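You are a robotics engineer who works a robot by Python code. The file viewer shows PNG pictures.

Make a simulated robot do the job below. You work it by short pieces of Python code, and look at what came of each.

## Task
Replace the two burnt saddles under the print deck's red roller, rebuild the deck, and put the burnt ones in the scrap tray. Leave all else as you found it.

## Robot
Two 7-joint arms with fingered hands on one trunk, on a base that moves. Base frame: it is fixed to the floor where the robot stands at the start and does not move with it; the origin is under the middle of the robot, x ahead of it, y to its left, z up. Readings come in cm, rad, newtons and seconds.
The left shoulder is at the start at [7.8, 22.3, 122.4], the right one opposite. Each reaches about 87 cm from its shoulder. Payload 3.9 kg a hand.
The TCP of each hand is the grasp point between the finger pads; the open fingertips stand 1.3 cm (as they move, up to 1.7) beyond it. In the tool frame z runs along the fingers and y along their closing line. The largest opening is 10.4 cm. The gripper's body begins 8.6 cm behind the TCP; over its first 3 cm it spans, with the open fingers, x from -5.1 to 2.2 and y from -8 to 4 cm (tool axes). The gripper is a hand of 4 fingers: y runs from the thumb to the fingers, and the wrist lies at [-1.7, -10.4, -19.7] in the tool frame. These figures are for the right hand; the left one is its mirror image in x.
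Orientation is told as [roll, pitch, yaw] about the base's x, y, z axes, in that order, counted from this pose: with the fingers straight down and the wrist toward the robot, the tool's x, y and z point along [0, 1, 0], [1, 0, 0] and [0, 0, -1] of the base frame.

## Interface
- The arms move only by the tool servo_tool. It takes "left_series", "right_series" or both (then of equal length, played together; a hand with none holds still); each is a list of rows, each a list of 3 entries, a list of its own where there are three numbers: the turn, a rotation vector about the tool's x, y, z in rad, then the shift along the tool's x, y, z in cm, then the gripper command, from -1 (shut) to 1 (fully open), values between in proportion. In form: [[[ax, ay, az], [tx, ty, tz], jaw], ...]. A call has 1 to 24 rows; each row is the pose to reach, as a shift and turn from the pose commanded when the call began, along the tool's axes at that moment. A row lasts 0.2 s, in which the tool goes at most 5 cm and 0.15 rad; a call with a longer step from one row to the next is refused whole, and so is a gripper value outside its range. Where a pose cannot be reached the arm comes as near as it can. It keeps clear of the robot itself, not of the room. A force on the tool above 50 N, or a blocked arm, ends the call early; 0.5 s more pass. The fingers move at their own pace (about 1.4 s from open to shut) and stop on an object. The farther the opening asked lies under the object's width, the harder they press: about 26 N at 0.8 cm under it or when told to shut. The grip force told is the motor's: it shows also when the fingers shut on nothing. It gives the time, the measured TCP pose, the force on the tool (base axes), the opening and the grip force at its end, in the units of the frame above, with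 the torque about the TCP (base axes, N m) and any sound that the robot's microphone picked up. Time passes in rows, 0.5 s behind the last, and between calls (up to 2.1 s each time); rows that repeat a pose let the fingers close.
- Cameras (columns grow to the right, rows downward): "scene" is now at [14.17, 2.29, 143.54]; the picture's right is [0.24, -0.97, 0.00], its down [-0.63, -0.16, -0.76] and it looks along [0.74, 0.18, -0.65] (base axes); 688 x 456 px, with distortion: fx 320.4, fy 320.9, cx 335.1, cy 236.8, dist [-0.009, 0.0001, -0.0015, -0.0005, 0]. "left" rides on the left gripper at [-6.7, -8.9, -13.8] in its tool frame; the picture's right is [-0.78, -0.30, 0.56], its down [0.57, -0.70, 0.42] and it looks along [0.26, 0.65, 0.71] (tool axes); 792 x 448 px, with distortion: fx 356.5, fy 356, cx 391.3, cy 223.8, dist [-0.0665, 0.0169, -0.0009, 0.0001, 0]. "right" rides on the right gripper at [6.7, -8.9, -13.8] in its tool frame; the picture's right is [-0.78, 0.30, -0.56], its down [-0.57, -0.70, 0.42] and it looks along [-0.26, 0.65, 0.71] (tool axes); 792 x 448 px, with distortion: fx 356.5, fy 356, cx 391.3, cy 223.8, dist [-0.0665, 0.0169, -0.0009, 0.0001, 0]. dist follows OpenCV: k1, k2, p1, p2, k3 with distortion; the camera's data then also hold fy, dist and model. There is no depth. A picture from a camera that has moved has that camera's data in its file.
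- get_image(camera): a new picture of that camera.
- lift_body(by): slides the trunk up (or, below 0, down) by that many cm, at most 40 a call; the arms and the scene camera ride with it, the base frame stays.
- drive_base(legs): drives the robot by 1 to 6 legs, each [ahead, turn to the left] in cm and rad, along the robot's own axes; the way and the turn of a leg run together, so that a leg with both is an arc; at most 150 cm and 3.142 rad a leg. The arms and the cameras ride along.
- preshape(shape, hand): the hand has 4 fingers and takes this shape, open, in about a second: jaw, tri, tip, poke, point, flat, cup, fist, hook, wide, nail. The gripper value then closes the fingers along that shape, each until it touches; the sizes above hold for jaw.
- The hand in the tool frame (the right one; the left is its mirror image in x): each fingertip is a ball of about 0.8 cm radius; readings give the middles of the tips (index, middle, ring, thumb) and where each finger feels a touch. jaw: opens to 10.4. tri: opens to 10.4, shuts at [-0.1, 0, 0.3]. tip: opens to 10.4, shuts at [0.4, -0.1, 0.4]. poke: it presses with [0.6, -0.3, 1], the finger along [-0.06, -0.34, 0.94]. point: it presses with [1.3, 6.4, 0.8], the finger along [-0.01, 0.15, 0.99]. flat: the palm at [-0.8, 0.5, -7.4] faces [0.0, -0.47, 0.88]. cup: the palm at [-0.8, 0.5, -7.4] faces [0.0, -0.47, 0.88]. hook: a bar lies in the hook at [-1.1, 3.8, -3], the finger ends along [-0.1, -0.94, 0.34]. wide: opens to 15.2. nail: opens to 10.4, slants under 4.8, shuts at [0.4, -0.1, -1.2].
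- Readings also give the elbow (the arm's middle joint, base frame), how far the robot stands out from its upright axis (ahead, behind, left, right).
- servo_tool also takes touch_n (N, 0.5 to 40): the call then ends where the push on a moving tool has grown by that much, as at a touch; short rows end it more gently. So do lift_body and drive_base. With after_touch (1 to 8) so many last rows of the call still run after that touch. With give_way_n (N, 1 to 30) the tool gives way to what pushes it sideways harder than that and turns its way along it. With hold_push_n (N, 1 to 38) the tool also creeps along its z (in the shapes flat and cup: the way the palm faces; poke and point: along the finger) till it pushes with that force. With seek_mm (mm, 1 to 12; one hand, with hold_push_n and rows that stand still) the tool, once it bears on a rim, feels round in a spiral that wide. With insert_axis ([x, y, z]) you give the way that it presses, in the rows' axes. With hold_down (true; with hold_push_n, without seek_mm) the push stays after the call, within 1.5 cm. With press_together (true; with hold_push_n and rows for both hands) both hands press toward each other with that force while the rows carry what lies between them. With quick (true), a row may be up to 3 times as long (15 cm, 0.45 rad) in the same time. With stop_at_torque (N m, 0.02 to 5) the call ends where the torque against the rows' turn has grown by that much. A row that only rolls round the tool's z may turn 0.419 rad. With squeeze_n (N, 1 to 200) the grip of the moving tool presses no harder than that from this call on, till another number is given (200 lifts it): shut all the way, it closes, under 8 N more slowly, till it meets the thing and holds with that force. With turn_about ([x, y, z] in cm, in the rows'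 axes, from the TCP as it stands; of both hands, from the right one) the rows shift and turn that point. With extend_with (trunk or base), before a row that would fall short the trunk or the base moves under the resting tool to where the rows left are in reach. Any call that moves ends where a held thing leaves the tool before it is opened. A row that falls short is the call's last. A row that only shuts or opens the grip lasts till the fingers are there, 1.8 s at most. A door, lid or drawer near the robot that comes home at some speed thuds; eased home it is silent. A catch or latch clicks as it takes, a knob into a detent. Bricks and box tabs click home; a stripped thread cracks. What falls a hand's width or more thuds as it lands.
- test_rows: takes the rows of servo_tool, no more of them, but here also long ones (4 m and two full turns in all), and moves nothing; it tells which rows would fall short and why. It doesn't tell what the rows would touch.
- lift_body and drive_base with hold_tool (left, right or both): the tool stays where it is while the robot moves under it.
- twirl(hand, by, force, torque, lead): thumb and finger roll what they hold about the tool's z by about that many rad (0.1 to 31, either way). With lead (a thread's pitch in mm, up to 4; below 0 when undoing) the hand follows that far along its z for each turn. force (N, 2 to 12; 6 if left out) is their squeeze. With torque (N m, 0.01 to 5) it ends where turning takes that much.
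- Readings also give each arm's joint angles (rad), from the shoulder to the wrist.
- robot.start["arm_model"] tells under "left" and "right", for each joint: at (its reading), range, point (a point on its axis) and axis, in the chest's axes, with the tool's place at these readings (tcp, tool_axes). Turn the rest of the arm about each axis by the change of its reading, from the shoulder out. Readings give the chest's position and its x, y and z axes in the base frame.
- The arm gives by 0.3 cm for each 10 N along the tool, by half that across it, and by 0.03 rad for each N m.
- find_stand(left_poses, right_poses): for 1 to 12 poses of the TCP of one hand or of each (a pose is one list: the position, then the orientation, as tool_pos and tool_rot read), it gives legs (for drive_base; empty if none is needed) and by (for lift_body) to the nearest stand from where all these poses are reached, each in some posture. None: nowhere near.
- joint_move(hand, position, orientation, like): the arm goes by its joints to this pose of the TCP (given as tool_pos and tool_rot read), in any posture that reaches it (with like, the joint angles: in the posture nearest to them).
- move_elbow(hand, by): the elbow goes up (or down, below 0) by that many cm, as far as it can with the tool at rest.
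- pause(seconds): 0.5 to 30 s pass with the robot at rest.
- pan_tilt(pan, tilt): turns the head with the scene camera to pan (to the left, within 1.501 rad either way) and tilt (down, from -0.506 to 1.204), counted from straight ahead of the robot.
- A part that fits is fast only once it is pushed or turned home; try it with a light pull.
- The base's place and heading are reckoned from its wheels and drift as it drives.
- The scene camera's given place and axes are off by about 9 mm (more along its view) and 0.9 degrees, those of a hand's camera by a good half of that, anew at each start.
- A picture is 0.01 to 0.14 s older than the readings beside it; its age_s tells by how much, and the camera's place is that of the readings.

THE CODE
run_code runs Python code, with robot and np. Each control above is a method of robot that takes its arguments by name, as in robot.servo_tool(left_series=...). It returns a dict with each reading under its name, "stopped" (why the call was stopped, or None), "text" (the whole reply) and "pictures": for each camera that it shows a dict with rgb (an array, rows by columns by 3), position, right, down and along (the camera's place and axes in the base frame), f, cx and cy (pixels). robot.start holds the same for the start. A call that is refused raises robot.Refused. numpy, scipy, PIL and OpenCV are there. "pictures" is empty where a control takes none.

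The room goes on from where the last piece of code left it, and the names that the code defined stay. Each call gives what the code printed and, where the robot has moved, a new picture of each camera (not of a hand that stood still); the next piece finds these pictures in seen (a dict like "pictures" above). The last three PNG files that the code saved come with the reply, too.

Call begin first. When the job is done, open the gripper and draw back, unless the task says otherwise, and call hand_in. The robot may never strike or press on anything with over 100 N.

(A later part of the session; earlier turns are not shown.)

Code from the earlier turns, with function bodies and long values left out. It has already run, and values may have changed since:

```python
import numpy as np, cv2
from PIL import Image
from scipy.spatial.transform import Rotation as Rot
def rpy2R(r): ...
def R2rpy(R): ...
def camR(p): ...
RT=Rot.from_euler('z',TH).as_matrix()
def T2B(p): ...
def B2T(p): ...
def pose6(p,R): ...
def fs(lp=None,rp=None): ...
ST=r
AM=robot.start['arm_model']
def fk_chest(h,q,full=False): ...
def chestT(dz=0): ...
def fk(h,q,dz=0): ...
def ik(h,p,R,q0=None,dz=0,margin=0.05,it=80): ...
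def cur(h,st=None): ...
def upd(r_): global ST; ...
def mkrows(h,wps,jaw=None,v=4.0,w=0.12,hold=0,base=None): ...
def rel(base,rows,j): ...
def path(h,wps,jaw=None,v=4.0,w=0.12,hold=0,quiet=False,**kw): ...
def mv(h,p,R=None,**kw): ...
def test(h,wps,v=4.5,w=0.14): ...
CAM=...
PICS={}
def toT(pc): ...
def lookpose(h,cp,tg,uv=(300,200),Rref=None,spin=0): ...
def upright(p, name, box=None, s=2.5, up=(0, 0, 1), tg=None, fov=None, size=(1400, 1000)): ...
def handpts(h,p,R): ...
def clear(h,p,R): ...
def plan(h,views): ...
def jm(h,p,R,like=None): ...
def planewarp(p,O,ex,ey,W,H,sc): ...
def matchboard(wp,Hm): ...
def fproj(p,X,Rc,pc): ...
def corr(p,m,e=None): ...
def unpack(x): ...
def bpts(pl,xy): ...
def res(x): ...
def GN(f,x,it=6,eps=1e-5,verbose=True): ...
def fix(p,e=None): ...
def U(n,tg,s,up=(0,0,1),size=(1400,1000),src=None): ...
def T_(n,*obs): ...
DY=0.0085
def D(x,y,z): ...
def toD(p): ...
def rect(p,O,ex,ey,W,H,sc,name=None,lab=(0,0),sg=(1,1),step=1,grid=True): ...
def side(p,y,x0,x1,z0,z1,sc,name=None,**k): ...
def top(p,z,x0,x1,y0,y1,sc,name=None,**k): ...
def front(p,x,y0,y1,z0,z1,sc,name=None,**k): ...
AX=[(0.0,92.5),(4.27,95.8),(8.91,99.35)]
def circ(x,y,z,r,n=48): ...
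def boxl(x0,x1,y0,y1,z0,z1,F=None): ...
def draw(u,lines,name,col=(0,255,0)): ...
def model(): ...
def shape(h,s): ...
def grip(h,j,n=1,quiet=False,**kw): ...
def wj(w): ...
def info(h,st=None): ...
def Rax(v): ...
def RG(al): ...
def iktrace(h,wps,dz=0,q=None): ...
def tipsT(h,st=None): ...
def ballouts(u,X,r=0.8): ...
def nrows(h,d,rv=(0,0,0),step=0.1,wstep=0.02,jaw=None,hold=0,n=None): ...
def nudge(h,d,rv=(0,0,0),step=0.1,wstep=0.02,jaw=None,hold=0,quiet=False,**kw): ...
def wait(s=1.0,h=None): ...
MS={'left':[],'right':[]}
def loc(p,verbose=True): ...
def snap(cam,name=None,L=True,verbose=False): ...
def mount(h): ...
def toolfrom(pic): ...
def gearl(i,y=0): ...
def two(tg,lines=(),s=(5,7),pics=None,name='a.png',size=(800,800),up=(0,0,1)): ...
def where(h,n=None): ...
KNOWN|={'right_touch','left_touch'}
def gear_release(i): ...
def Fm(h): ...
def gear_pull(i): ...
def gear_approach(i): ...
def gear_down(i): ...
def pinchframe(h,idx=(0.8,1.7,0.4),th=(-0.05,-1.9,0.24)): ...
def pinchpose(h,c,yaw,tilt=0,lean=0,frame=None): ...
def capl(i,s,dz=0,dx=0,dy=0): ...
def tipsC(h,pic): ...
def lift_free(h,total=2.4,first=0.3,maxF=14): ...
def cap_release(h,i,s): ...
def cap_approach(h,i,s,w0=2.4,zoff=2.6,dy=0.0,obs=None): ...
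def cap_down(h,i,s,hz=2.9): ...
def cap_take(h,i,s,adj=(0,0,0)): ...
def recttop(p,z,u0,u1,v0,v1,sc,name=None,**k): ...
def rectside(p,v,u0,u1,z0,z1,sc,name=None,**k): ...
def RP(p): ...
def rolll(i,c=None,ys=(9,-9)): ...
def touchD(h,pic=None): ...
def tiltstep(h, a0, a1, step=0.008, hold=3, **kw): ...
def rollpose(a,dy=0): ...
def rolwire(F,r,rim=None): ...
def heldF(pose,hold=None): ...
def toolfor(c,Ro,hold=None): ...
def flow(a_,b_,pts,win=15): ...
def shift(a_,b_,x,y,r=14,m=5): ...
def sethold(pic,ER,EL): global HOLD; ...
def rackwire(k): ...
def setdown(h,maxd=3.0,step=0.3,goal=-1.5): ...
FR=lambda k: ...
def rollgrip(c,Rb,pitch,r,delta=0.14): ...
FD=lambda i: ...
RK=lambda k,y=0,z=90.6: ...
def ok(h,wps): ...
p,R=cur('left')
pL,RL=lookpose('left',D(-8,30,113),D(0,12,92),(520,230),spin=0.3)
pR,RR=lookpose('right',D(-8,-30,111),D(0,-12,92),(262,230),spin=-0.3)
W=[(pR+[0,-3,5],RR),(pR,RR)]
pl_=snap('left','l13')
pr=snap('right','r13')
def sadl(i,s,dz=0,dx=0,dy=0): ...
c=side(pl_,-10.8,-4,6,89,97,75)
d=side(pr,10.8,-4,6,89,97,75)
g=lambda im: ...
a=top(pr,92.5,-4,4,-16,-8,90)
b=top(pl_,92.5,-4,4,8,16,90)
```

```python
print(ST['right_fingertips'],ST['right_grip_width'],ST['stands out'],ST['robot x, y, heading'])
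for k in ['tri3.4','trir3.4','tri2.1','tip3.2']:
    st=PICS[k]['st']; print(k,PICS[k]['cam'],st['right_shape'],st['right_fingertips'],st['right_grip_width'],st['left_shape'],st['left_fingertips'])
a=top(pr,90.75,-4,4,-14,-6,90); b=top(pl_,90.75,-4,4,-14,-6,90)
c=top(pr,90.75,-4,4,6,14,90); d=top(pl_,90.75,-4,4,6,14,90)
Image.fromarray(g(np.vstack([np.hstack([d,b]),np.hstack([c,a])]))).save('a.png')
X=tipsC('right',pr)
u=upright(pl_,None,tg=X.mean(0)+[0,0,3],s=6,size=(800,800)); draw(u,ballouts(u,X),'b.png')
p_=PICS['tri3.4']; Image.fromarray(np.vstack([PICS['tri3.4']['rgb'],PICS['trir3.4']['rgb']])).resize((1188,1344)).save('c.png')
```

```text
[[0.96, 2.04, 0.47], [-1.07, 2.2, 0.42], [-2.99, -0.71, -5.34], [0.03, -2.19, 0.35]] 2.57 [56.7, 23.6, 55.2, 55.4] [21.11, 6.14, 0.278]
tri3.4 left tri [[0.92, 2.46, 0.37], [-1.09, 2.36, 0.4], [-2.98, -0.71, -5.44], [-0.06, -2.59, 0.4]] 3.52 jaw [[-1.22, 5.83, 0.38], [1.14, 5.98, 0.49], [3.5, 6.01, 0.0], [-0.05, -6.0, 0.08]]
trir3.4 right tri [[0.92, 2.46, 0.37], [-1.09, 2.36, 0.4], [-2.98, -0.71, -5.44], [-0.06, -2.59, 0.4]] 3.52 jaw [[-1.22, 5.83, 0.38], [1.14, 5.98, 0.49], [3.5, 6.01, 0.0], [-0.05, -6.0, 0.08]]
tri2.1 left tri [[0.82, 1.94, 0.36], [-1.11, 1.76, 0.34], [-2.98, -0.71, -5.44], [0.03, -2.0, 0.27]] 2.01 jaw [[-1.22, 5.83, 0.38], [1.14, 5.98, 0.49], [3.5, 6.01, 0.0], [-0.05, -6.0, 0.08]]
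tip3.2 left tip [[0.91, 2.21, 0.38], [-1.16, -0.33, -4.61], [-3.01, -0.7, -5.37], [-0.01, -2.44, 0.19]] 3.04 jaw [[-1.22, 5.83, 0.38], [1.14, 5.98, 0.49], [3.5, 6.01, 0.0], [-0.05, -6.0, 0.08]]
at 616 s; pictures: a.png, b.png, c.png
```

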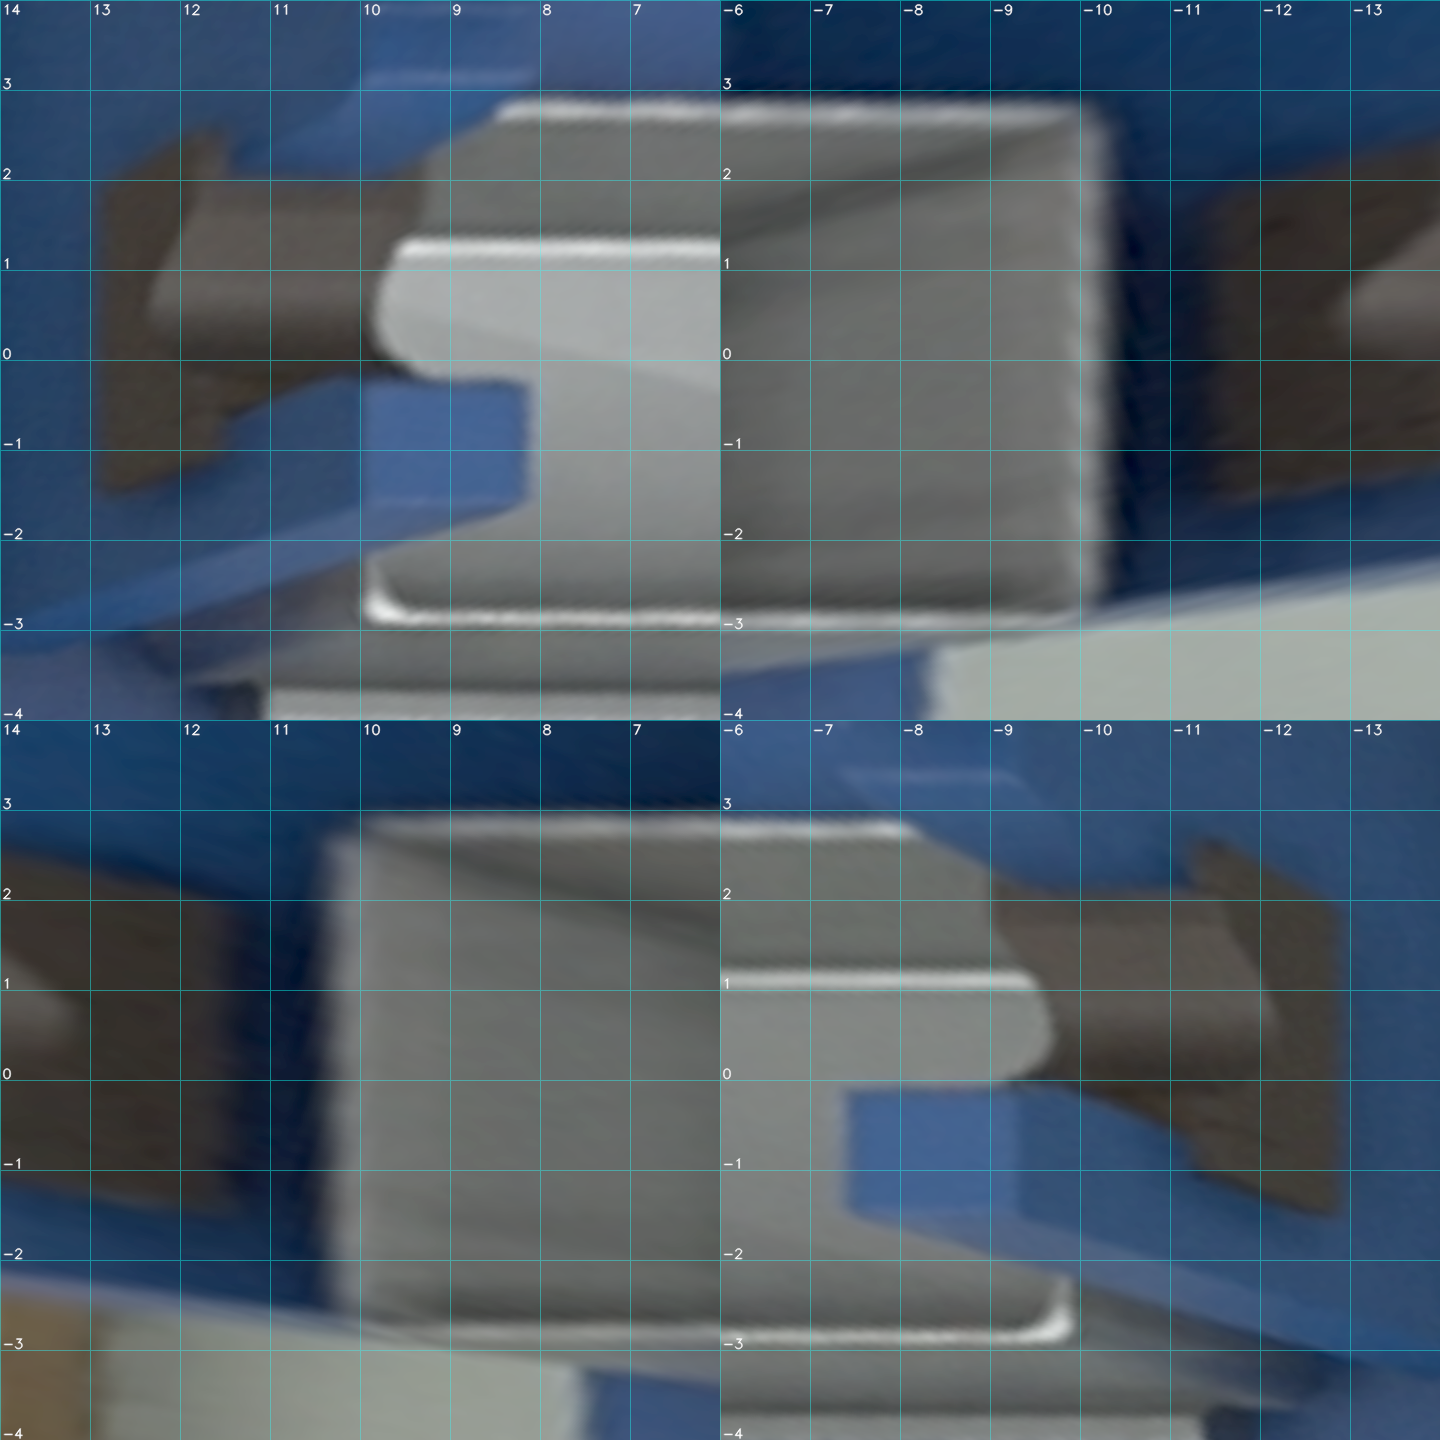

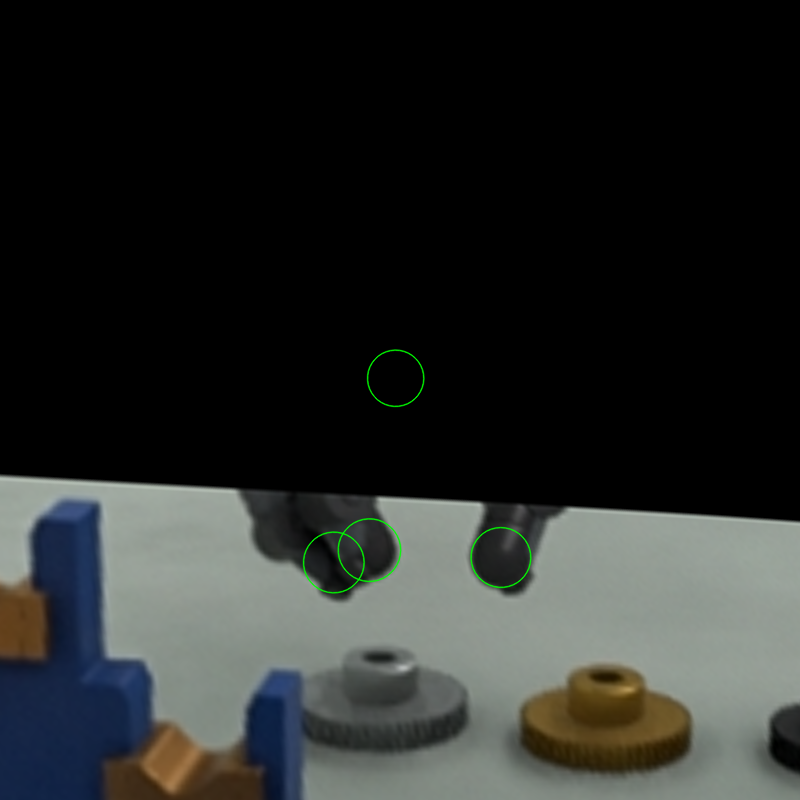

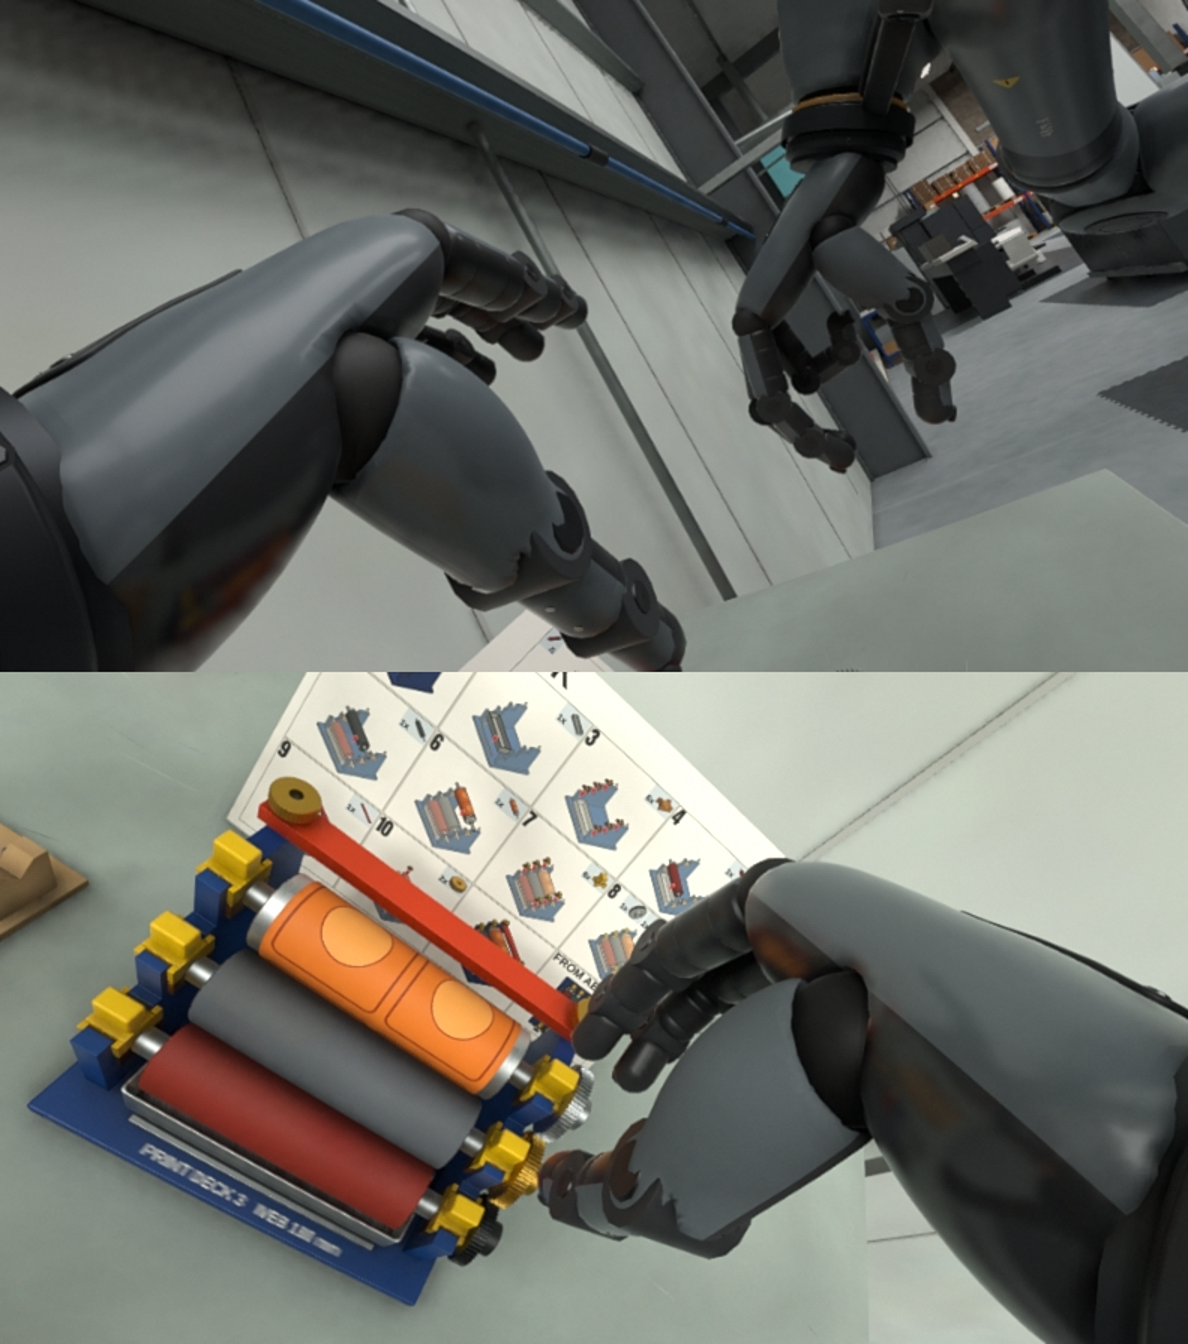

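```python
sc=snap('scene','s9'); print(sc.get('loc'),sc['position'])
recttop(sc,86.0,48,122,-70,66,11,'a.png',step=5)
a=recttop(pr,87.4,82,91,-46,-36,80); b=recttop(pr,86.0,82,91,-46,-36,80)
Image.fromarray(np.hstack([a,b])).save('b.png')
print(robot.start['arm_model']['left'].keys() if isinstance(robot.start['arm_model']['left'],dict) else type(robot.start['arm_model']['left']))
```

```text
True [ 35.98  -0.01 157.43]
dict_keys(['at', 'range', 'point', 'axis', 'slides', 'tcp', 'tool_axes'])
at 616 s; pictures: a.png, b.png
```

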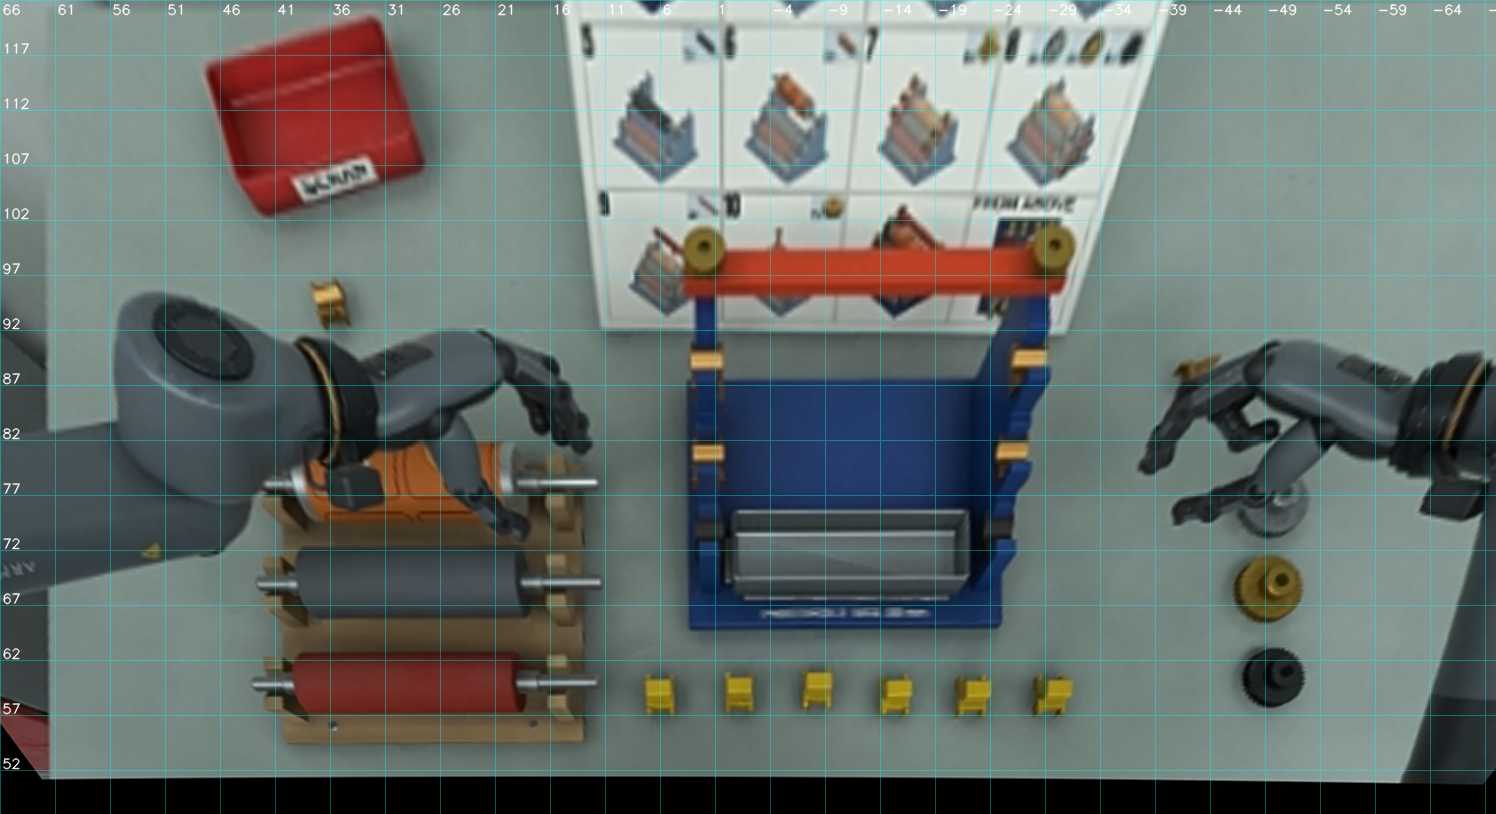

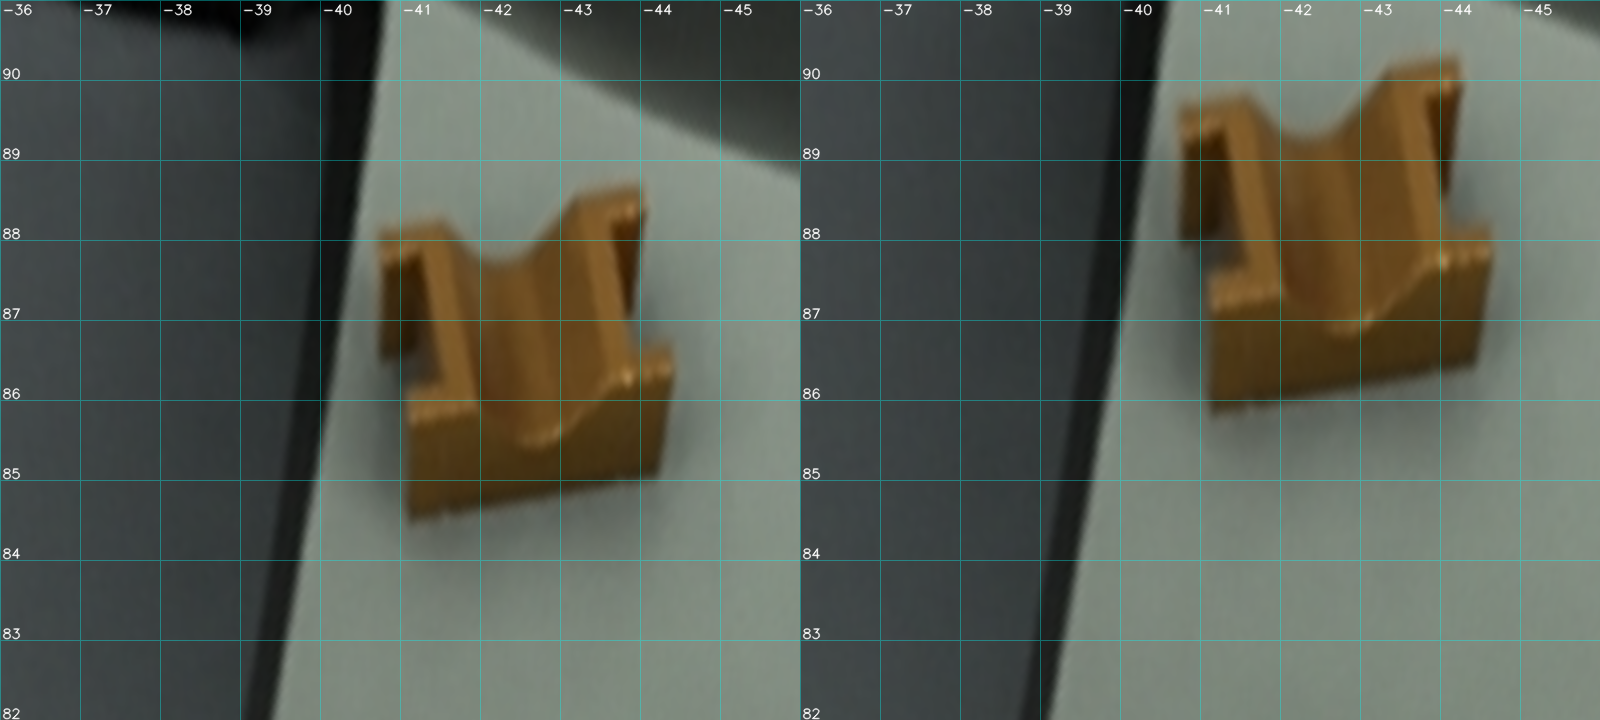

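```python
SPR=(np.array([87.2,-42.55]),0.17)
frL=pinchframe('left',(0.88,1.95,0.4),(-0.02,-2.1,0.25))
p,R=pinchpose('left',D(0,12,91.8),-np.pi/2+DY,0,0.6,frL); print(p,R2rpy(R))
p0,R0=cur('left')
W=[(p0+[0,0,6],None),(p+[-2,0,13],R),(p+[0,0,4],R),(p,R)]
print(ok('left',W))
q,e1,e2=ik('left',p,R); print(q.round(2),e1,e2,fk('left',q)[2].round(1)); print(np.array(AM['left']['range']).T)
p2,R2=pinchpose('left',D(0,-12,91.8),-np.pi/2+DY,0,0.6,frL)
q,e1,e2=ik('left',p2,R2); print(q.round(2),e1,e2,fk('left',q)[2].round(1))
for c in [(86,50,87),(79,50,87),(93.5,35.5,87)]:
    p3,R3=pinchpose('left',np.array(c),-np.pi/2,0,0.6,frL)
    for dz in (0,-8,-16):
        q,e1,e2=ik('left',p3,R3,dz=dz); print(c,dz,q.round(2),round(e1,2),round(e2,3),fk('left',q,dz)[2][3].round(1))
```

```text
[70.2   1.47 92.31] [ 0.58 -0.15 -1.4 ]
True
[ 1.22  0.85 -2.1   1.76 -0.83 -0.52  1.63] 0.00031570548410460796 1.9706727411080305e-05 [[ 29.   15.3 136.7]
 [ 31.   21.9 138. ]
 [ 38.   26.9 136.8]
 [ 55.   37.1 131.8]
 [ 58.4  31.7 122.4]
 [ 58.7  12.6 107.9]
 [ 61.8   9.3 104.7]]
[[-1.15 -0.4  -2.57  0.03 -2.86 -2.01 -3.  ]
 [ 2.97  2.57  2.57  2.51  2.86  2.01  3.  ]]
[ 1.09  0.04 -1.56  0.66 -0.75  0.73  1.4 ] 0.0002565064879273979 5.534793893991659e-06 [[ 29.   15.3 136.7]
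 [ 30.9  21.9 137.7]
 [ 38.3  21.  133.4]
 [ 55.   15.8 122.7]
 [ 62.9  10.4 116.7]
 [ 74.5  -9.4 109.7]
 [ 73.6 -13.4 106. ]]
(86, 50, 87) 0 [ 1.04  0.8  -2.52  0.38  0.44  1.65  0.21] 17.24 0.193 [ 52.3  38.2 126.7]
(86, 50, 87) -8 [ 1.13  0.86 -2.52  0.38  0.38  1.73  0.26] 14.18 0.186 [ 53.   38.9 121.5]
(86, 50, 87) -16 [ 1.23  0.92 -2.52  0.38  0.32  1.81  0.32] 11.79 0.176 [ 53.5  39.5 116.6]
(79, 50, 87) 0 [ 0.98  0.84 -2.52  0.38  0.43  1.65  0.18] 11.87 0.143 [ 50.9  39.6 126. ]
(79, 50, 87) -8 [ 1.07  0.91 -2.52  0.38  0.37  1.73  0.25] 8.49 0.119 [ 51.5  40.5 120.9]
(79, 50, 87) -16 [ 1.18  0.98 -2.52  0.38  0.31  1.82  0.32] 5.86 0.095 [ 51.9  41.2 116.2]
(93.5, 35.5, 87) 0 [ 1.01  0.53 -2.52  0.08  0.53  1.62  0.5 ] 15.8 0.118 [ 53.7  31.7 122.5]
(93.5, 35.5, 87) -8 [ 1.09  0.58 -2.52  0.08  0.49  1.71  0.55] 12.98 0.118 [ 55.   32.3 117.1]
(93.5, 35.5, 87) -16 [ 1.32  0.73 -2.52  0.38  0.4   1.66  0.56] 10.92 0.117 [ 56.7  34.2 116.6]
at 616 s; pictures: scene
```

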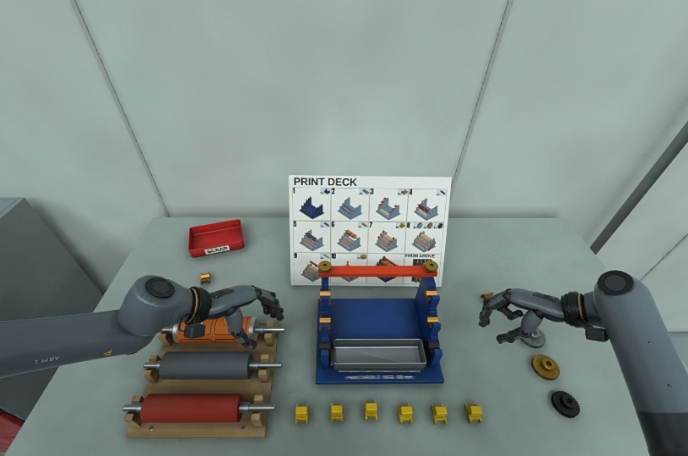

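```python
for c in [(62,49,87),(69,49,87),(76,49,87)]:
  for yw in (-1.1,-0.8):
    p3,R3=pinchpose('left',np.array(c),yw,0,0.6,frL)
    for dz in (0,-8):
        q,e1,e2=ik('left',p3,R3,dz=dz); print(c,yw,dz,q.round(2),round(e1,2),round(e2,3),fk('left',q,dz)[2][3].round(1),(p3+R3@CAM['left']['p']).round(1))
W=[(p0+[0,0,6],None),(p+[-2,0,13],R)]
path('left',W,v=3,hold=2)
shape('left','tip')
grip('left',wj(2.4),n=3)
print(B2T(ST['left_elbow']))
```

```text
(62, 49, 87) -1.1 0 [ 0.25  1.22 -1.03  0.81 -0.43  1.26  0.6 ] 0.0 0.0 [ 36.1  48.2 125.2] [52.9 59.  98.3]
(62, 49, 87) -1.1 -8 [ 0.18  1.47 -0.97  1.12 -0.37  1.22  0.69] 0.0 0.0 [ 33.7  50.6 124. ] [52.9 59.  98.3]
(62, 49, 87) -0.8 0 [ 0.04  1.3  -0.88  1.05 -0.29  0.98  0.73] 0.0 0.0 [ 31.9  49.5 126.7] [50.4 55.9 98.3]
(62, 49, 87) -0.8 -8 [-0.05  1.57 -0.84  1.33 -0.16  0.94  0.77] 0.0 0.0 [ 30.7  51.2 126.3] [50.4 55.9 98.3]
(69, 49, 87) -1.1 0 [ 0.56  0.88 -1.22  0.18 -0.41  1.51  0.57] 0.0 0.0 [ 44.8  41.3 120.8] [59.9 59.  98.3]
(69, 49, 87) -1.1 -8 [ 0.46  1.27 -1.08  0.79 -0.46  1.34  0.77] 0.0 0.0 [ 39.5  48.3 120.2] [59.9 59.  98.3]
(69, 49, 87) -0.8 0 [ 0.32  1.14 -1.01  0.75 -0.35  1.09  0.8 ] 0.0 0.0 [ 37.9  47.  123.8] [57.4 55.9 98.3]
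(69, 49, 87) -0.8 -8 [ 0.26  1.4  -0.97  1.07 -0.31  1.02  0.91] 0.0 0.0 [ 35.4  50.  122.3] [57.4 55.9 98.3]
(76, 49, 87) -1.1 0 [ 0.87  0.88 -2.52  0.38  0.75  1.44  0.47] 4.59 0.042 [ 48.5  40.9 124.3] [66.9 59.  98.3]
(76, 49, 87) -1.1 -8 [ 0.92  0.93 -2.52  0.29  0.7   1.54  0.59] 0.11 0.003 [ 48.7  41.9 118.2] [66.9 59.  98.3]
(76, 49, 87) -0.8 0 [ 0.8   0.86 -2.52  0.32  0.95  1.28  0.64] 0.16 0.004 [ 47.2  41.  122.7] [64.4 55.9 98.3]
(76, 49, 87) -0.8 -8 [ 0.54  1.18 -1.1   0.69 -0.39  1.16  0.97] 0.0 0.0 [ 42.   46.7 118.9] [64.4 55.9 98.3]
   >> stops so far: 1, the hardest at 53 N | stopped in row 14 (left hand): the force on the tool passed its limit at 53 N (the readings are from after the stop); the commanded pose is now the measured one
[left t=620.2] T=[ 73.87   3.84 101.72] D=[  3.86  14.36 101.72] rpy=[0.741, 0.181, -0.776] F=[-25.1  17.8  19.4] M=[-0.09 -0.19 -0.07] w=4.61 gf=0.1 stop=stopped in row 14 (left hand): the force on the tool passed its limit at 53 N (the readings are from after the stop); the commanded pose is now the measured one
   >> stops so far: 1, the hardest at 53 N
left tip [[-1.04, 3.17, 0.68], [1.1, -0.26, -4.33], [3.05, -0.72, -5.24], [0.01, -5.99, 0.07]] 5.41
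   >> stops so far: 1, the hardest at 53 N
[left t=623.6] T=[ 74.96   3.2  101.42] D=[  4.95  13.72 101.42] rpy=[0.731, 0.182, -0.78] F=[-3.   1.3  0.4] Fm=[-8.45  0.17 -0.28] M=[ 0.02  0.02 -0.08] w=2.16 gf=0.1 stop=None
   tips [[-0.8, 1.7, 0.44], [1.14, -0.37, -4.64], [2.94, -0.67, -5.4], [-0.04, -2.08, 0.32]]
[ 57.58  15.51 149.87]
at 624 s; hardest force stop 53 N; pictures: scene, left
```

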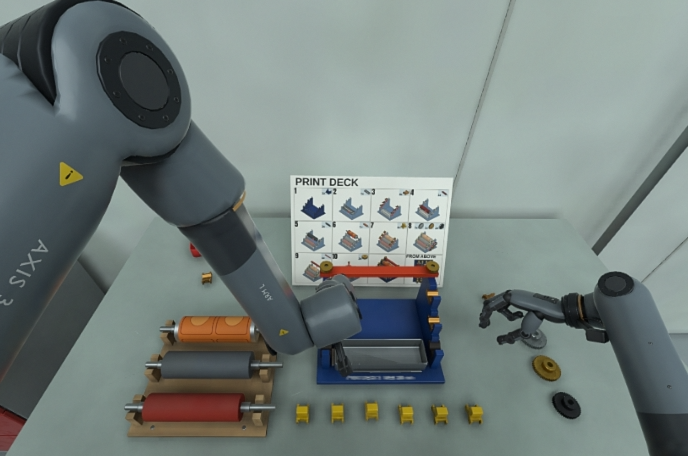

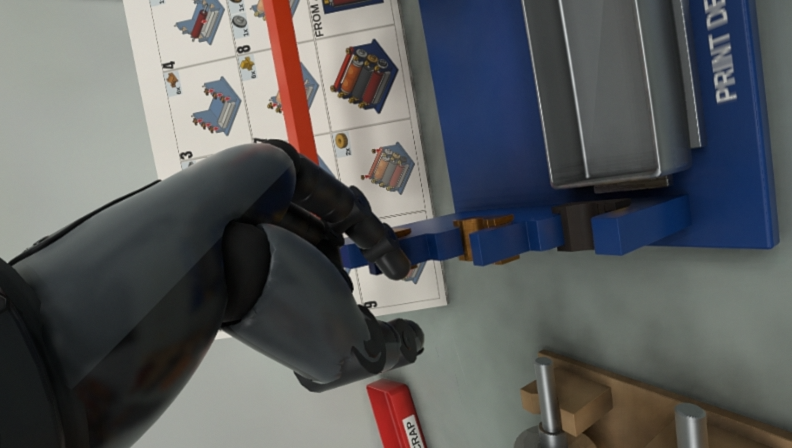

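```python
print(ST['text'])
pr=snap('right','r14')
X=tipsT('left'); print([toD(x) for x in X])
two(D(5,12,100),lambda u:ballouts(u,X),s=(4,4),pics=(pr,PICS['r13']),name='a.png')
```

```text
t: 623.6
left_tool_pos: [71.16, 23.79, 101.42]
left_tool_rot: [0.731, 0.182, -0.5]
left_ft_force: [-3.2, 0.4, 0.4]
left_mean force: [-8.17, -2.17, -0.28]
left_wrist_torque: [0.01, 0.02, -0.08]
left_grip_width: 2.16
left_grip_force: 0.1
left_shape: tip
left_fingertips: [[-0.8, 1.7, 0.44], [1.14, -0.37, -4.64], [2.94, -0.67, -5.4], [-0.04, -2.08, 0.32]]
left_touch: [[-0.43, 2.47, 0.68], -, -, -]
left_joint angles: [2.058, 0.276, -2.499, 1.983, 0.597, -0.874, 1.644]
left_elbow: [51.05, 30.82, 149.87]
right_tool_pos: [78.36, -13.08, 96.93]
right_tool_rot: [0.464, -0.152, 0.879]
right_ft_force: [0.2, 0.0, -0.9]
right_mean force: [0.05, 0.12, 0.08]
right_wrist_torque: [0.02, 0.01, 0.01]
right_grip_width: 2.57
right_grip_force: 0.0
right_shape: tri
right_fingertips: [[0.96, 2.04, 0.47], [-1.07, 2.2, 0.42], [-2.99, -0.71, -5.34], [0.03, -2.19, 0.35]]
right_joint angles: [0.051, 0.604, 0.197, 1.573, 1.436, -1.4, -0.627]
right_elbow: [42.77, -28.58, 113.79]
left joints allow a turn about the tool's z of: [0.698, -1.92]
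trunk travel left (down, up): [-82.1, 11.9]
robot x, y, heading: [21.09, 6.13, 0.283]
stands out: [56.8, 23.5, 28.9, 55.5]
chest position: [21.09, 6.05, 136.87]
chest axes: [[0.9614, 0.2752, 0.0003], [-0.2752, 0.9614, 0.0001], [-0.0002, -0.0002, 1.0]]
head pan, tilt: [0.0, 0.75]
stops so far: 1, the hardest at 53 N
[array([  4.52,  12.25, 100.24]), array([  6.03,  12.27, 105.86]), array([  7.73,  12.55, 106.82]), array([  4.47,  15.68, 102.  ])]
at 624 s; pictures: a.png
```

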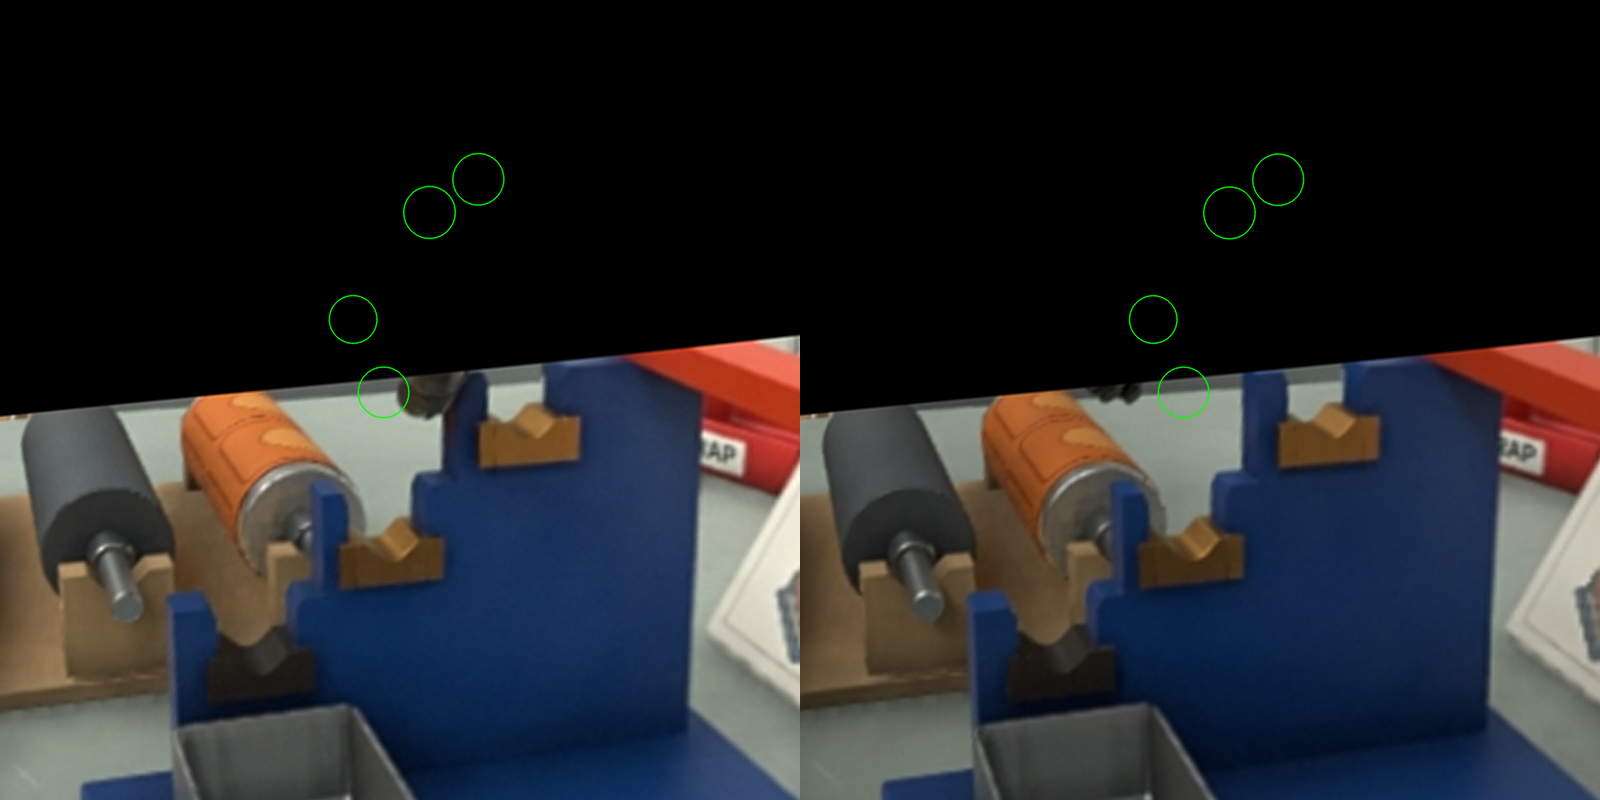

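```python
nudge('left',(-2.5,0,1.0),step=0.25,touch_n=8,hold=2)
if not ST['stopped']: nudge('left',(-2,0,6),step=0.5,touch_n=6,hold=3)
print(ST['left_joint angles'],ST.get('left_touch'),ST['robot x, y, heading'])
pl_=where('left'); pr=where('right'); info('right')
for k in ['l13','r13']:
    pc=PICS[k]; p_,R_=toolfrom(pc); c_,Rc_=cur(pc['cam'],pc['st']); print(k,(p_-c_).round(2),Rot.from_matrix(R_@Rc_.T).as_rotvec().round(4))
for pc in [pl_,pr]:
    p_,R_=toolfrom(pc); c_,Rc_=cur(pc['cam'],pc['st']); print(pc['cam'],pc.get('loc'),(p_-c_).round(2),Rot.from_matrix(R_@Rc_.T).as_rotvec().round(4))
sc2=snap('scene','s10'); print(sc2['position'],sc['position'],Rot.from_matrix(camR(sc2).T@camR(sc)).as_rotvec().round(4))
```

```text
>> stops so far: 1, the hardest at 53 N
[left t=626.4] T=[ 72.6    2.31 100.67] D=[  2.58  12.84 100.67] rpy=[0.73, 0.18, -0.777] F=[ 0.1  0.8 -0.8] Fm=[ 0.07  0.22 -0.03] M=[ 0.01  0.01 -0.01] w=2.32 gf=0.0 stop=None
   >> stops so far: 1, the hardest at 53 N
[left t=629.8] T=[ 67.7    0.54 104.09] D=[ -2.34  11.12 104.09] rpy=[0.73, 0.18, -0.777] F=[-0.1  0.2 -0.7] Fm=[0.2  0.12 0.13] M=[0.01 0.04 0.  ] w=2.32 gf=0.1 stop=None
[1.874, 0.438, -2.21, 2.18, 0.618, -1.255, 1.442] None [21.09, 6.13, 0.283]
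   cam* D=[ -2.49  11.07 104.1 ] rpy=[1.171, -0.298, -0.462]
   cam* D=[  1.33 -23.71  97.  ] rpy=[0.762, -0.495, 1.073]
[right t=629.8] T=[ 71.73 -34.23  96.91] D=[  1.4  -23.68  96.91] rpy=[0.464, -0.152, 0.599] F=[ 0.4 -0.5 -0.1] Fm=[-0.    0.43  0.13] M=[ 0.01 -0.02  0.  ] w=2.57 gf=0.0 stop=None
l13 [-0.01  0.04  0.02] [ 0.45 -0.02  0.58]
r13 [-0.09 -0.02 -0.09] [ 0.45 -0.02  0.56]
left True [-0.15 -0.06  0.01] [ 0.09 -0.64  0.33]
right True [-0.08 -0.03  0.09] [ 0.45 -0.02  0.56]
[ 36.     0.03 157.79] [ 35.98  -0.01 157.43] [0. 0. 0.]
at 630 s; pictures: scene, left
```

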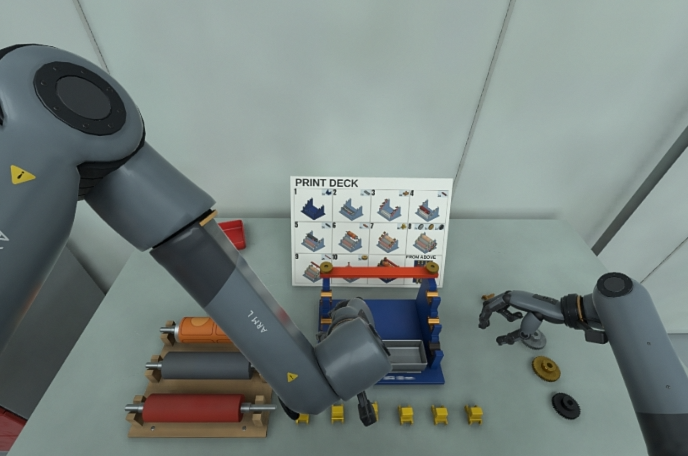

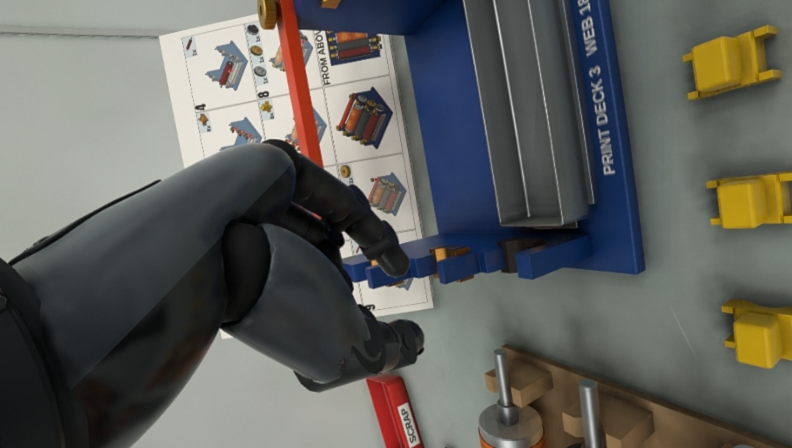

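```python
print(R0)
import types,builtins
def gnames(co):
    s=set()
    import dis
    for ins in dis.get_instructions(co):
        if ins.opname in('LOAD_GLOBAL','LOAD_NAME'): s.add(ins.argval)
    for c_ in co.co_consts:
        if isinstance(c_,types.CodeType): s|=gnames(c_)
    return s
used={}
for n_,f_ in list(globals().items()):
    if isinstance(f_,types.FunctionType) and f_.__globals__ is globals():
        for x_ in gnames(f_.__code__):
            if x_ in globals() and not isinstance(globals()[x_],(types.FunctionType,types.ModuleType)): used.setdefault(x_,[]).append(n_)
for k_,v_ in sorted(used.items()): print(k_,v_[:6])
print(len(MS['left']),len(MS['right']))
for h_ in('left','right'):
    for m_ in MS[h_][-4:]: print(h_,m_[0],m_[1].round(2))
```

```text
[[ 0.53  0.84 -0.14]
 [ 0.74 -0.54 -0.41]
 [-0.42  0.11 -0.9 ]]
AM ['fk_chest', 'ik']
AX ['model', 'gearl', 'gear_approach', 'capl', 'cap_approach', 'cap_take']
BOX ['clear']
BX ['loc']
CAM ['lookpose']
CI ['res']
CPOS ['cap_down']
CREC ['cap_release']
D0 ['D', 'toD']
DY ['cap_approach']
FP ['matchboard', 'res', 'loc']
G ['T_']
GPOS ['gear_down']
GREC ['gear_release']
HOLD ['heldF', 'toolfor']
Hb ['loc']
JAW ['mkrows', 'path', 'test', 'shape', 'grip', 'nrows']
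KNOWN ['upd']
KP ['loc']
MM ['fix', 'mount']
MS ['snap', 'mount']
O ['bpts', 'loc']
OBS ['res']
PICS ['snap', 'res', 'U', 'l4', 'l3', 'r7']
PIV ['tiltstep', 'rollpose', 'Fr']
R0 ['rpy2R', 'R2rpy']
RAW ['U']
RD ['D', 'toD', 'side', 'top', 'front', 'RG']
RGT ['gear_down']
RL ['model']
RR ['model', 'gearl', 'rolll']
RT ['T2B', 'B2T', 'pose6', 'chestT', 'cur']
Rot ['rpy2R', 'R2rpy', 'fk_chest', 'ik', 'mkrows', 'rel']
SC ['res', 'loc']
ST ['chestT', 'ik', 'cur', 'info', 'snap', 'jm']
Wb ['loc']
ex ['bpts', 'loc']
ey ['bpts', 'loc']
gref ['matchboard']
names ['unpack', 'res']
nz ['bpts', 'loc']
pl_ ['two']
pr ['two']
robot ['fs', 'path', 'test', 'snap', 'jm', 'shape']
sift ['loc']
65 66
left (48.73, 41.61, 90.26) [ -7.03  -8.89 -13.93]
left (48.13, 41.39, 94.86) [ -7.06  -8.77 -13.89]
left (64.19, 32.68, 99.07) [ -6.92  -8.79 -13.85]
left (64.91, 19.23, 104.09) [-15.7   -2.12  -8.39]
right (84.38, -17.79, 114.0) [  6.67  -9.18 -13.34]
right (78.46, -13.24, 97.18) [  6.59  -9.09 -13.15]
right (78.36, -13.08, 96.93) [ -5.44  -9.65 -13.43]
right (78.4, -13.07, 96.91) [ -5.44  -9.64 -13.44]
at 630 s; pictures: none, as the robot has not moved
```

```python
R0=np.array([[0,1,0],[1,0,0],[0,0,-1.]])
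MS['left']=MS['left'][:-1]; MS['right']=MS['right'][:-2]
_CONST={k_:np.array(globals()[k_],float).copy() for k_ in ['R0','RT','RD','D0','DY','AX','O','ex','ey','nz','SC','Wb','Hb','BX','FP','PIV','RGT']}
def guard():
    for k_,v_ in _CONST.items():
        assert np.shape(globals()[k_])==v_.shape and np.allclose(globals()[k_],v_), 'constant overwritten: '+k_
KNOWN=set(KNOWN)|{'stops so far'}
def upd(r_):
    global ST
    ST=r_
    ex_=[l for l in r_['text'].split('\n') if l.split(':')[0] not in KNOWN]
    if ex_: print('   >>',' | '.join(ex_))
    if r_['stopped'] and ('passed its limit' in r_['stopped'] or 'block' in r_['stopped']): raise RuntimeError(r_['stopped'])
    return r_
def cur(h,st=None):
    guard(); st=st or ST
    return B2T(st[h+'_tool_pos']),RT.T@rpy2R(st[h+'_tool_rot'])
pl_=where('left'); info('left'); pr=where('right'); info('right')
for pc in [PICS['l13'],PICS['r13'],pl_,pr]:
    p_,R_=toolfrom(pc); c_,Rc_=cur(pc['cam'],pc['st']); print(pc['cam'],pc.get('loc'),(p_-c_).round(2),Rot.from_matrix(R_@Rc_.T).as_rotvec().round(4).tolist())
X=tipsC('left',pl_); print([toD(x) for x in X])
Image.fromarray(np.vstack([np.hstack([side(pr,10.8,-4,12,89,102,48),side(PICS['r13'],10.8,-4,12,89,102,48)]),np.hstack([side(pr,-13.2,-4,12,89,102,48),side(PICS['r13'],-13.2,-4,12,89,102,48)])])).save('a.png')
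```

```text
   cam* D=[ -2.43  11.07 104.08] rpy=[0.73, 0.18, -0.779]
[left t=629.8] T=[ 67.7    0.54 104.09] D=[ -2.34  11.12 104.09] rpy=[0.73, 0.18, -0.777] F=[-0.1  0.2 -0.7] Fm=[0.2  0.12 0.13] M=[0.01 0.04 0.  ] w=2.32 gf=0.1 stop=None
   cam* D=[  1.41 -23.65  96.93] rpy=[0.463, -0.151, 0.598]
[right t=629.8] T=[ 71.73 -34.23  96.91] D=[  1.4  -23.68  96.91] rpy=[0.464, -0.152, 0.599] F=[ 0.4 -0.5 -0.1] Fm=[-0.    0.43  0.13] M=[ 0.01 -0.02  0.  ] w=2.57 gf=0.0 stop=None
left True [ 0.04  0.03 -0.02] [0.0019, 0.0009, -0.0]
right True [-0.    0.03 -0.15] [-0.0016, -0.0011, 0.0012]
left True [-0.09 -0.05 -0.01] [-0.0001, 0.0003, -0.0018]
right True [0.01 0.03 0.02] [-0.0012, 0.0008, -0.0009]
[array([ -1.48,   9.62, 102.87]), array([ -3.74,   9.21, 108.3 ]), array([ -3.13,   9.78, 110.09]), array([ -3.77,  12.68, 104.19])]
at 630 s; pictures: a.png
```

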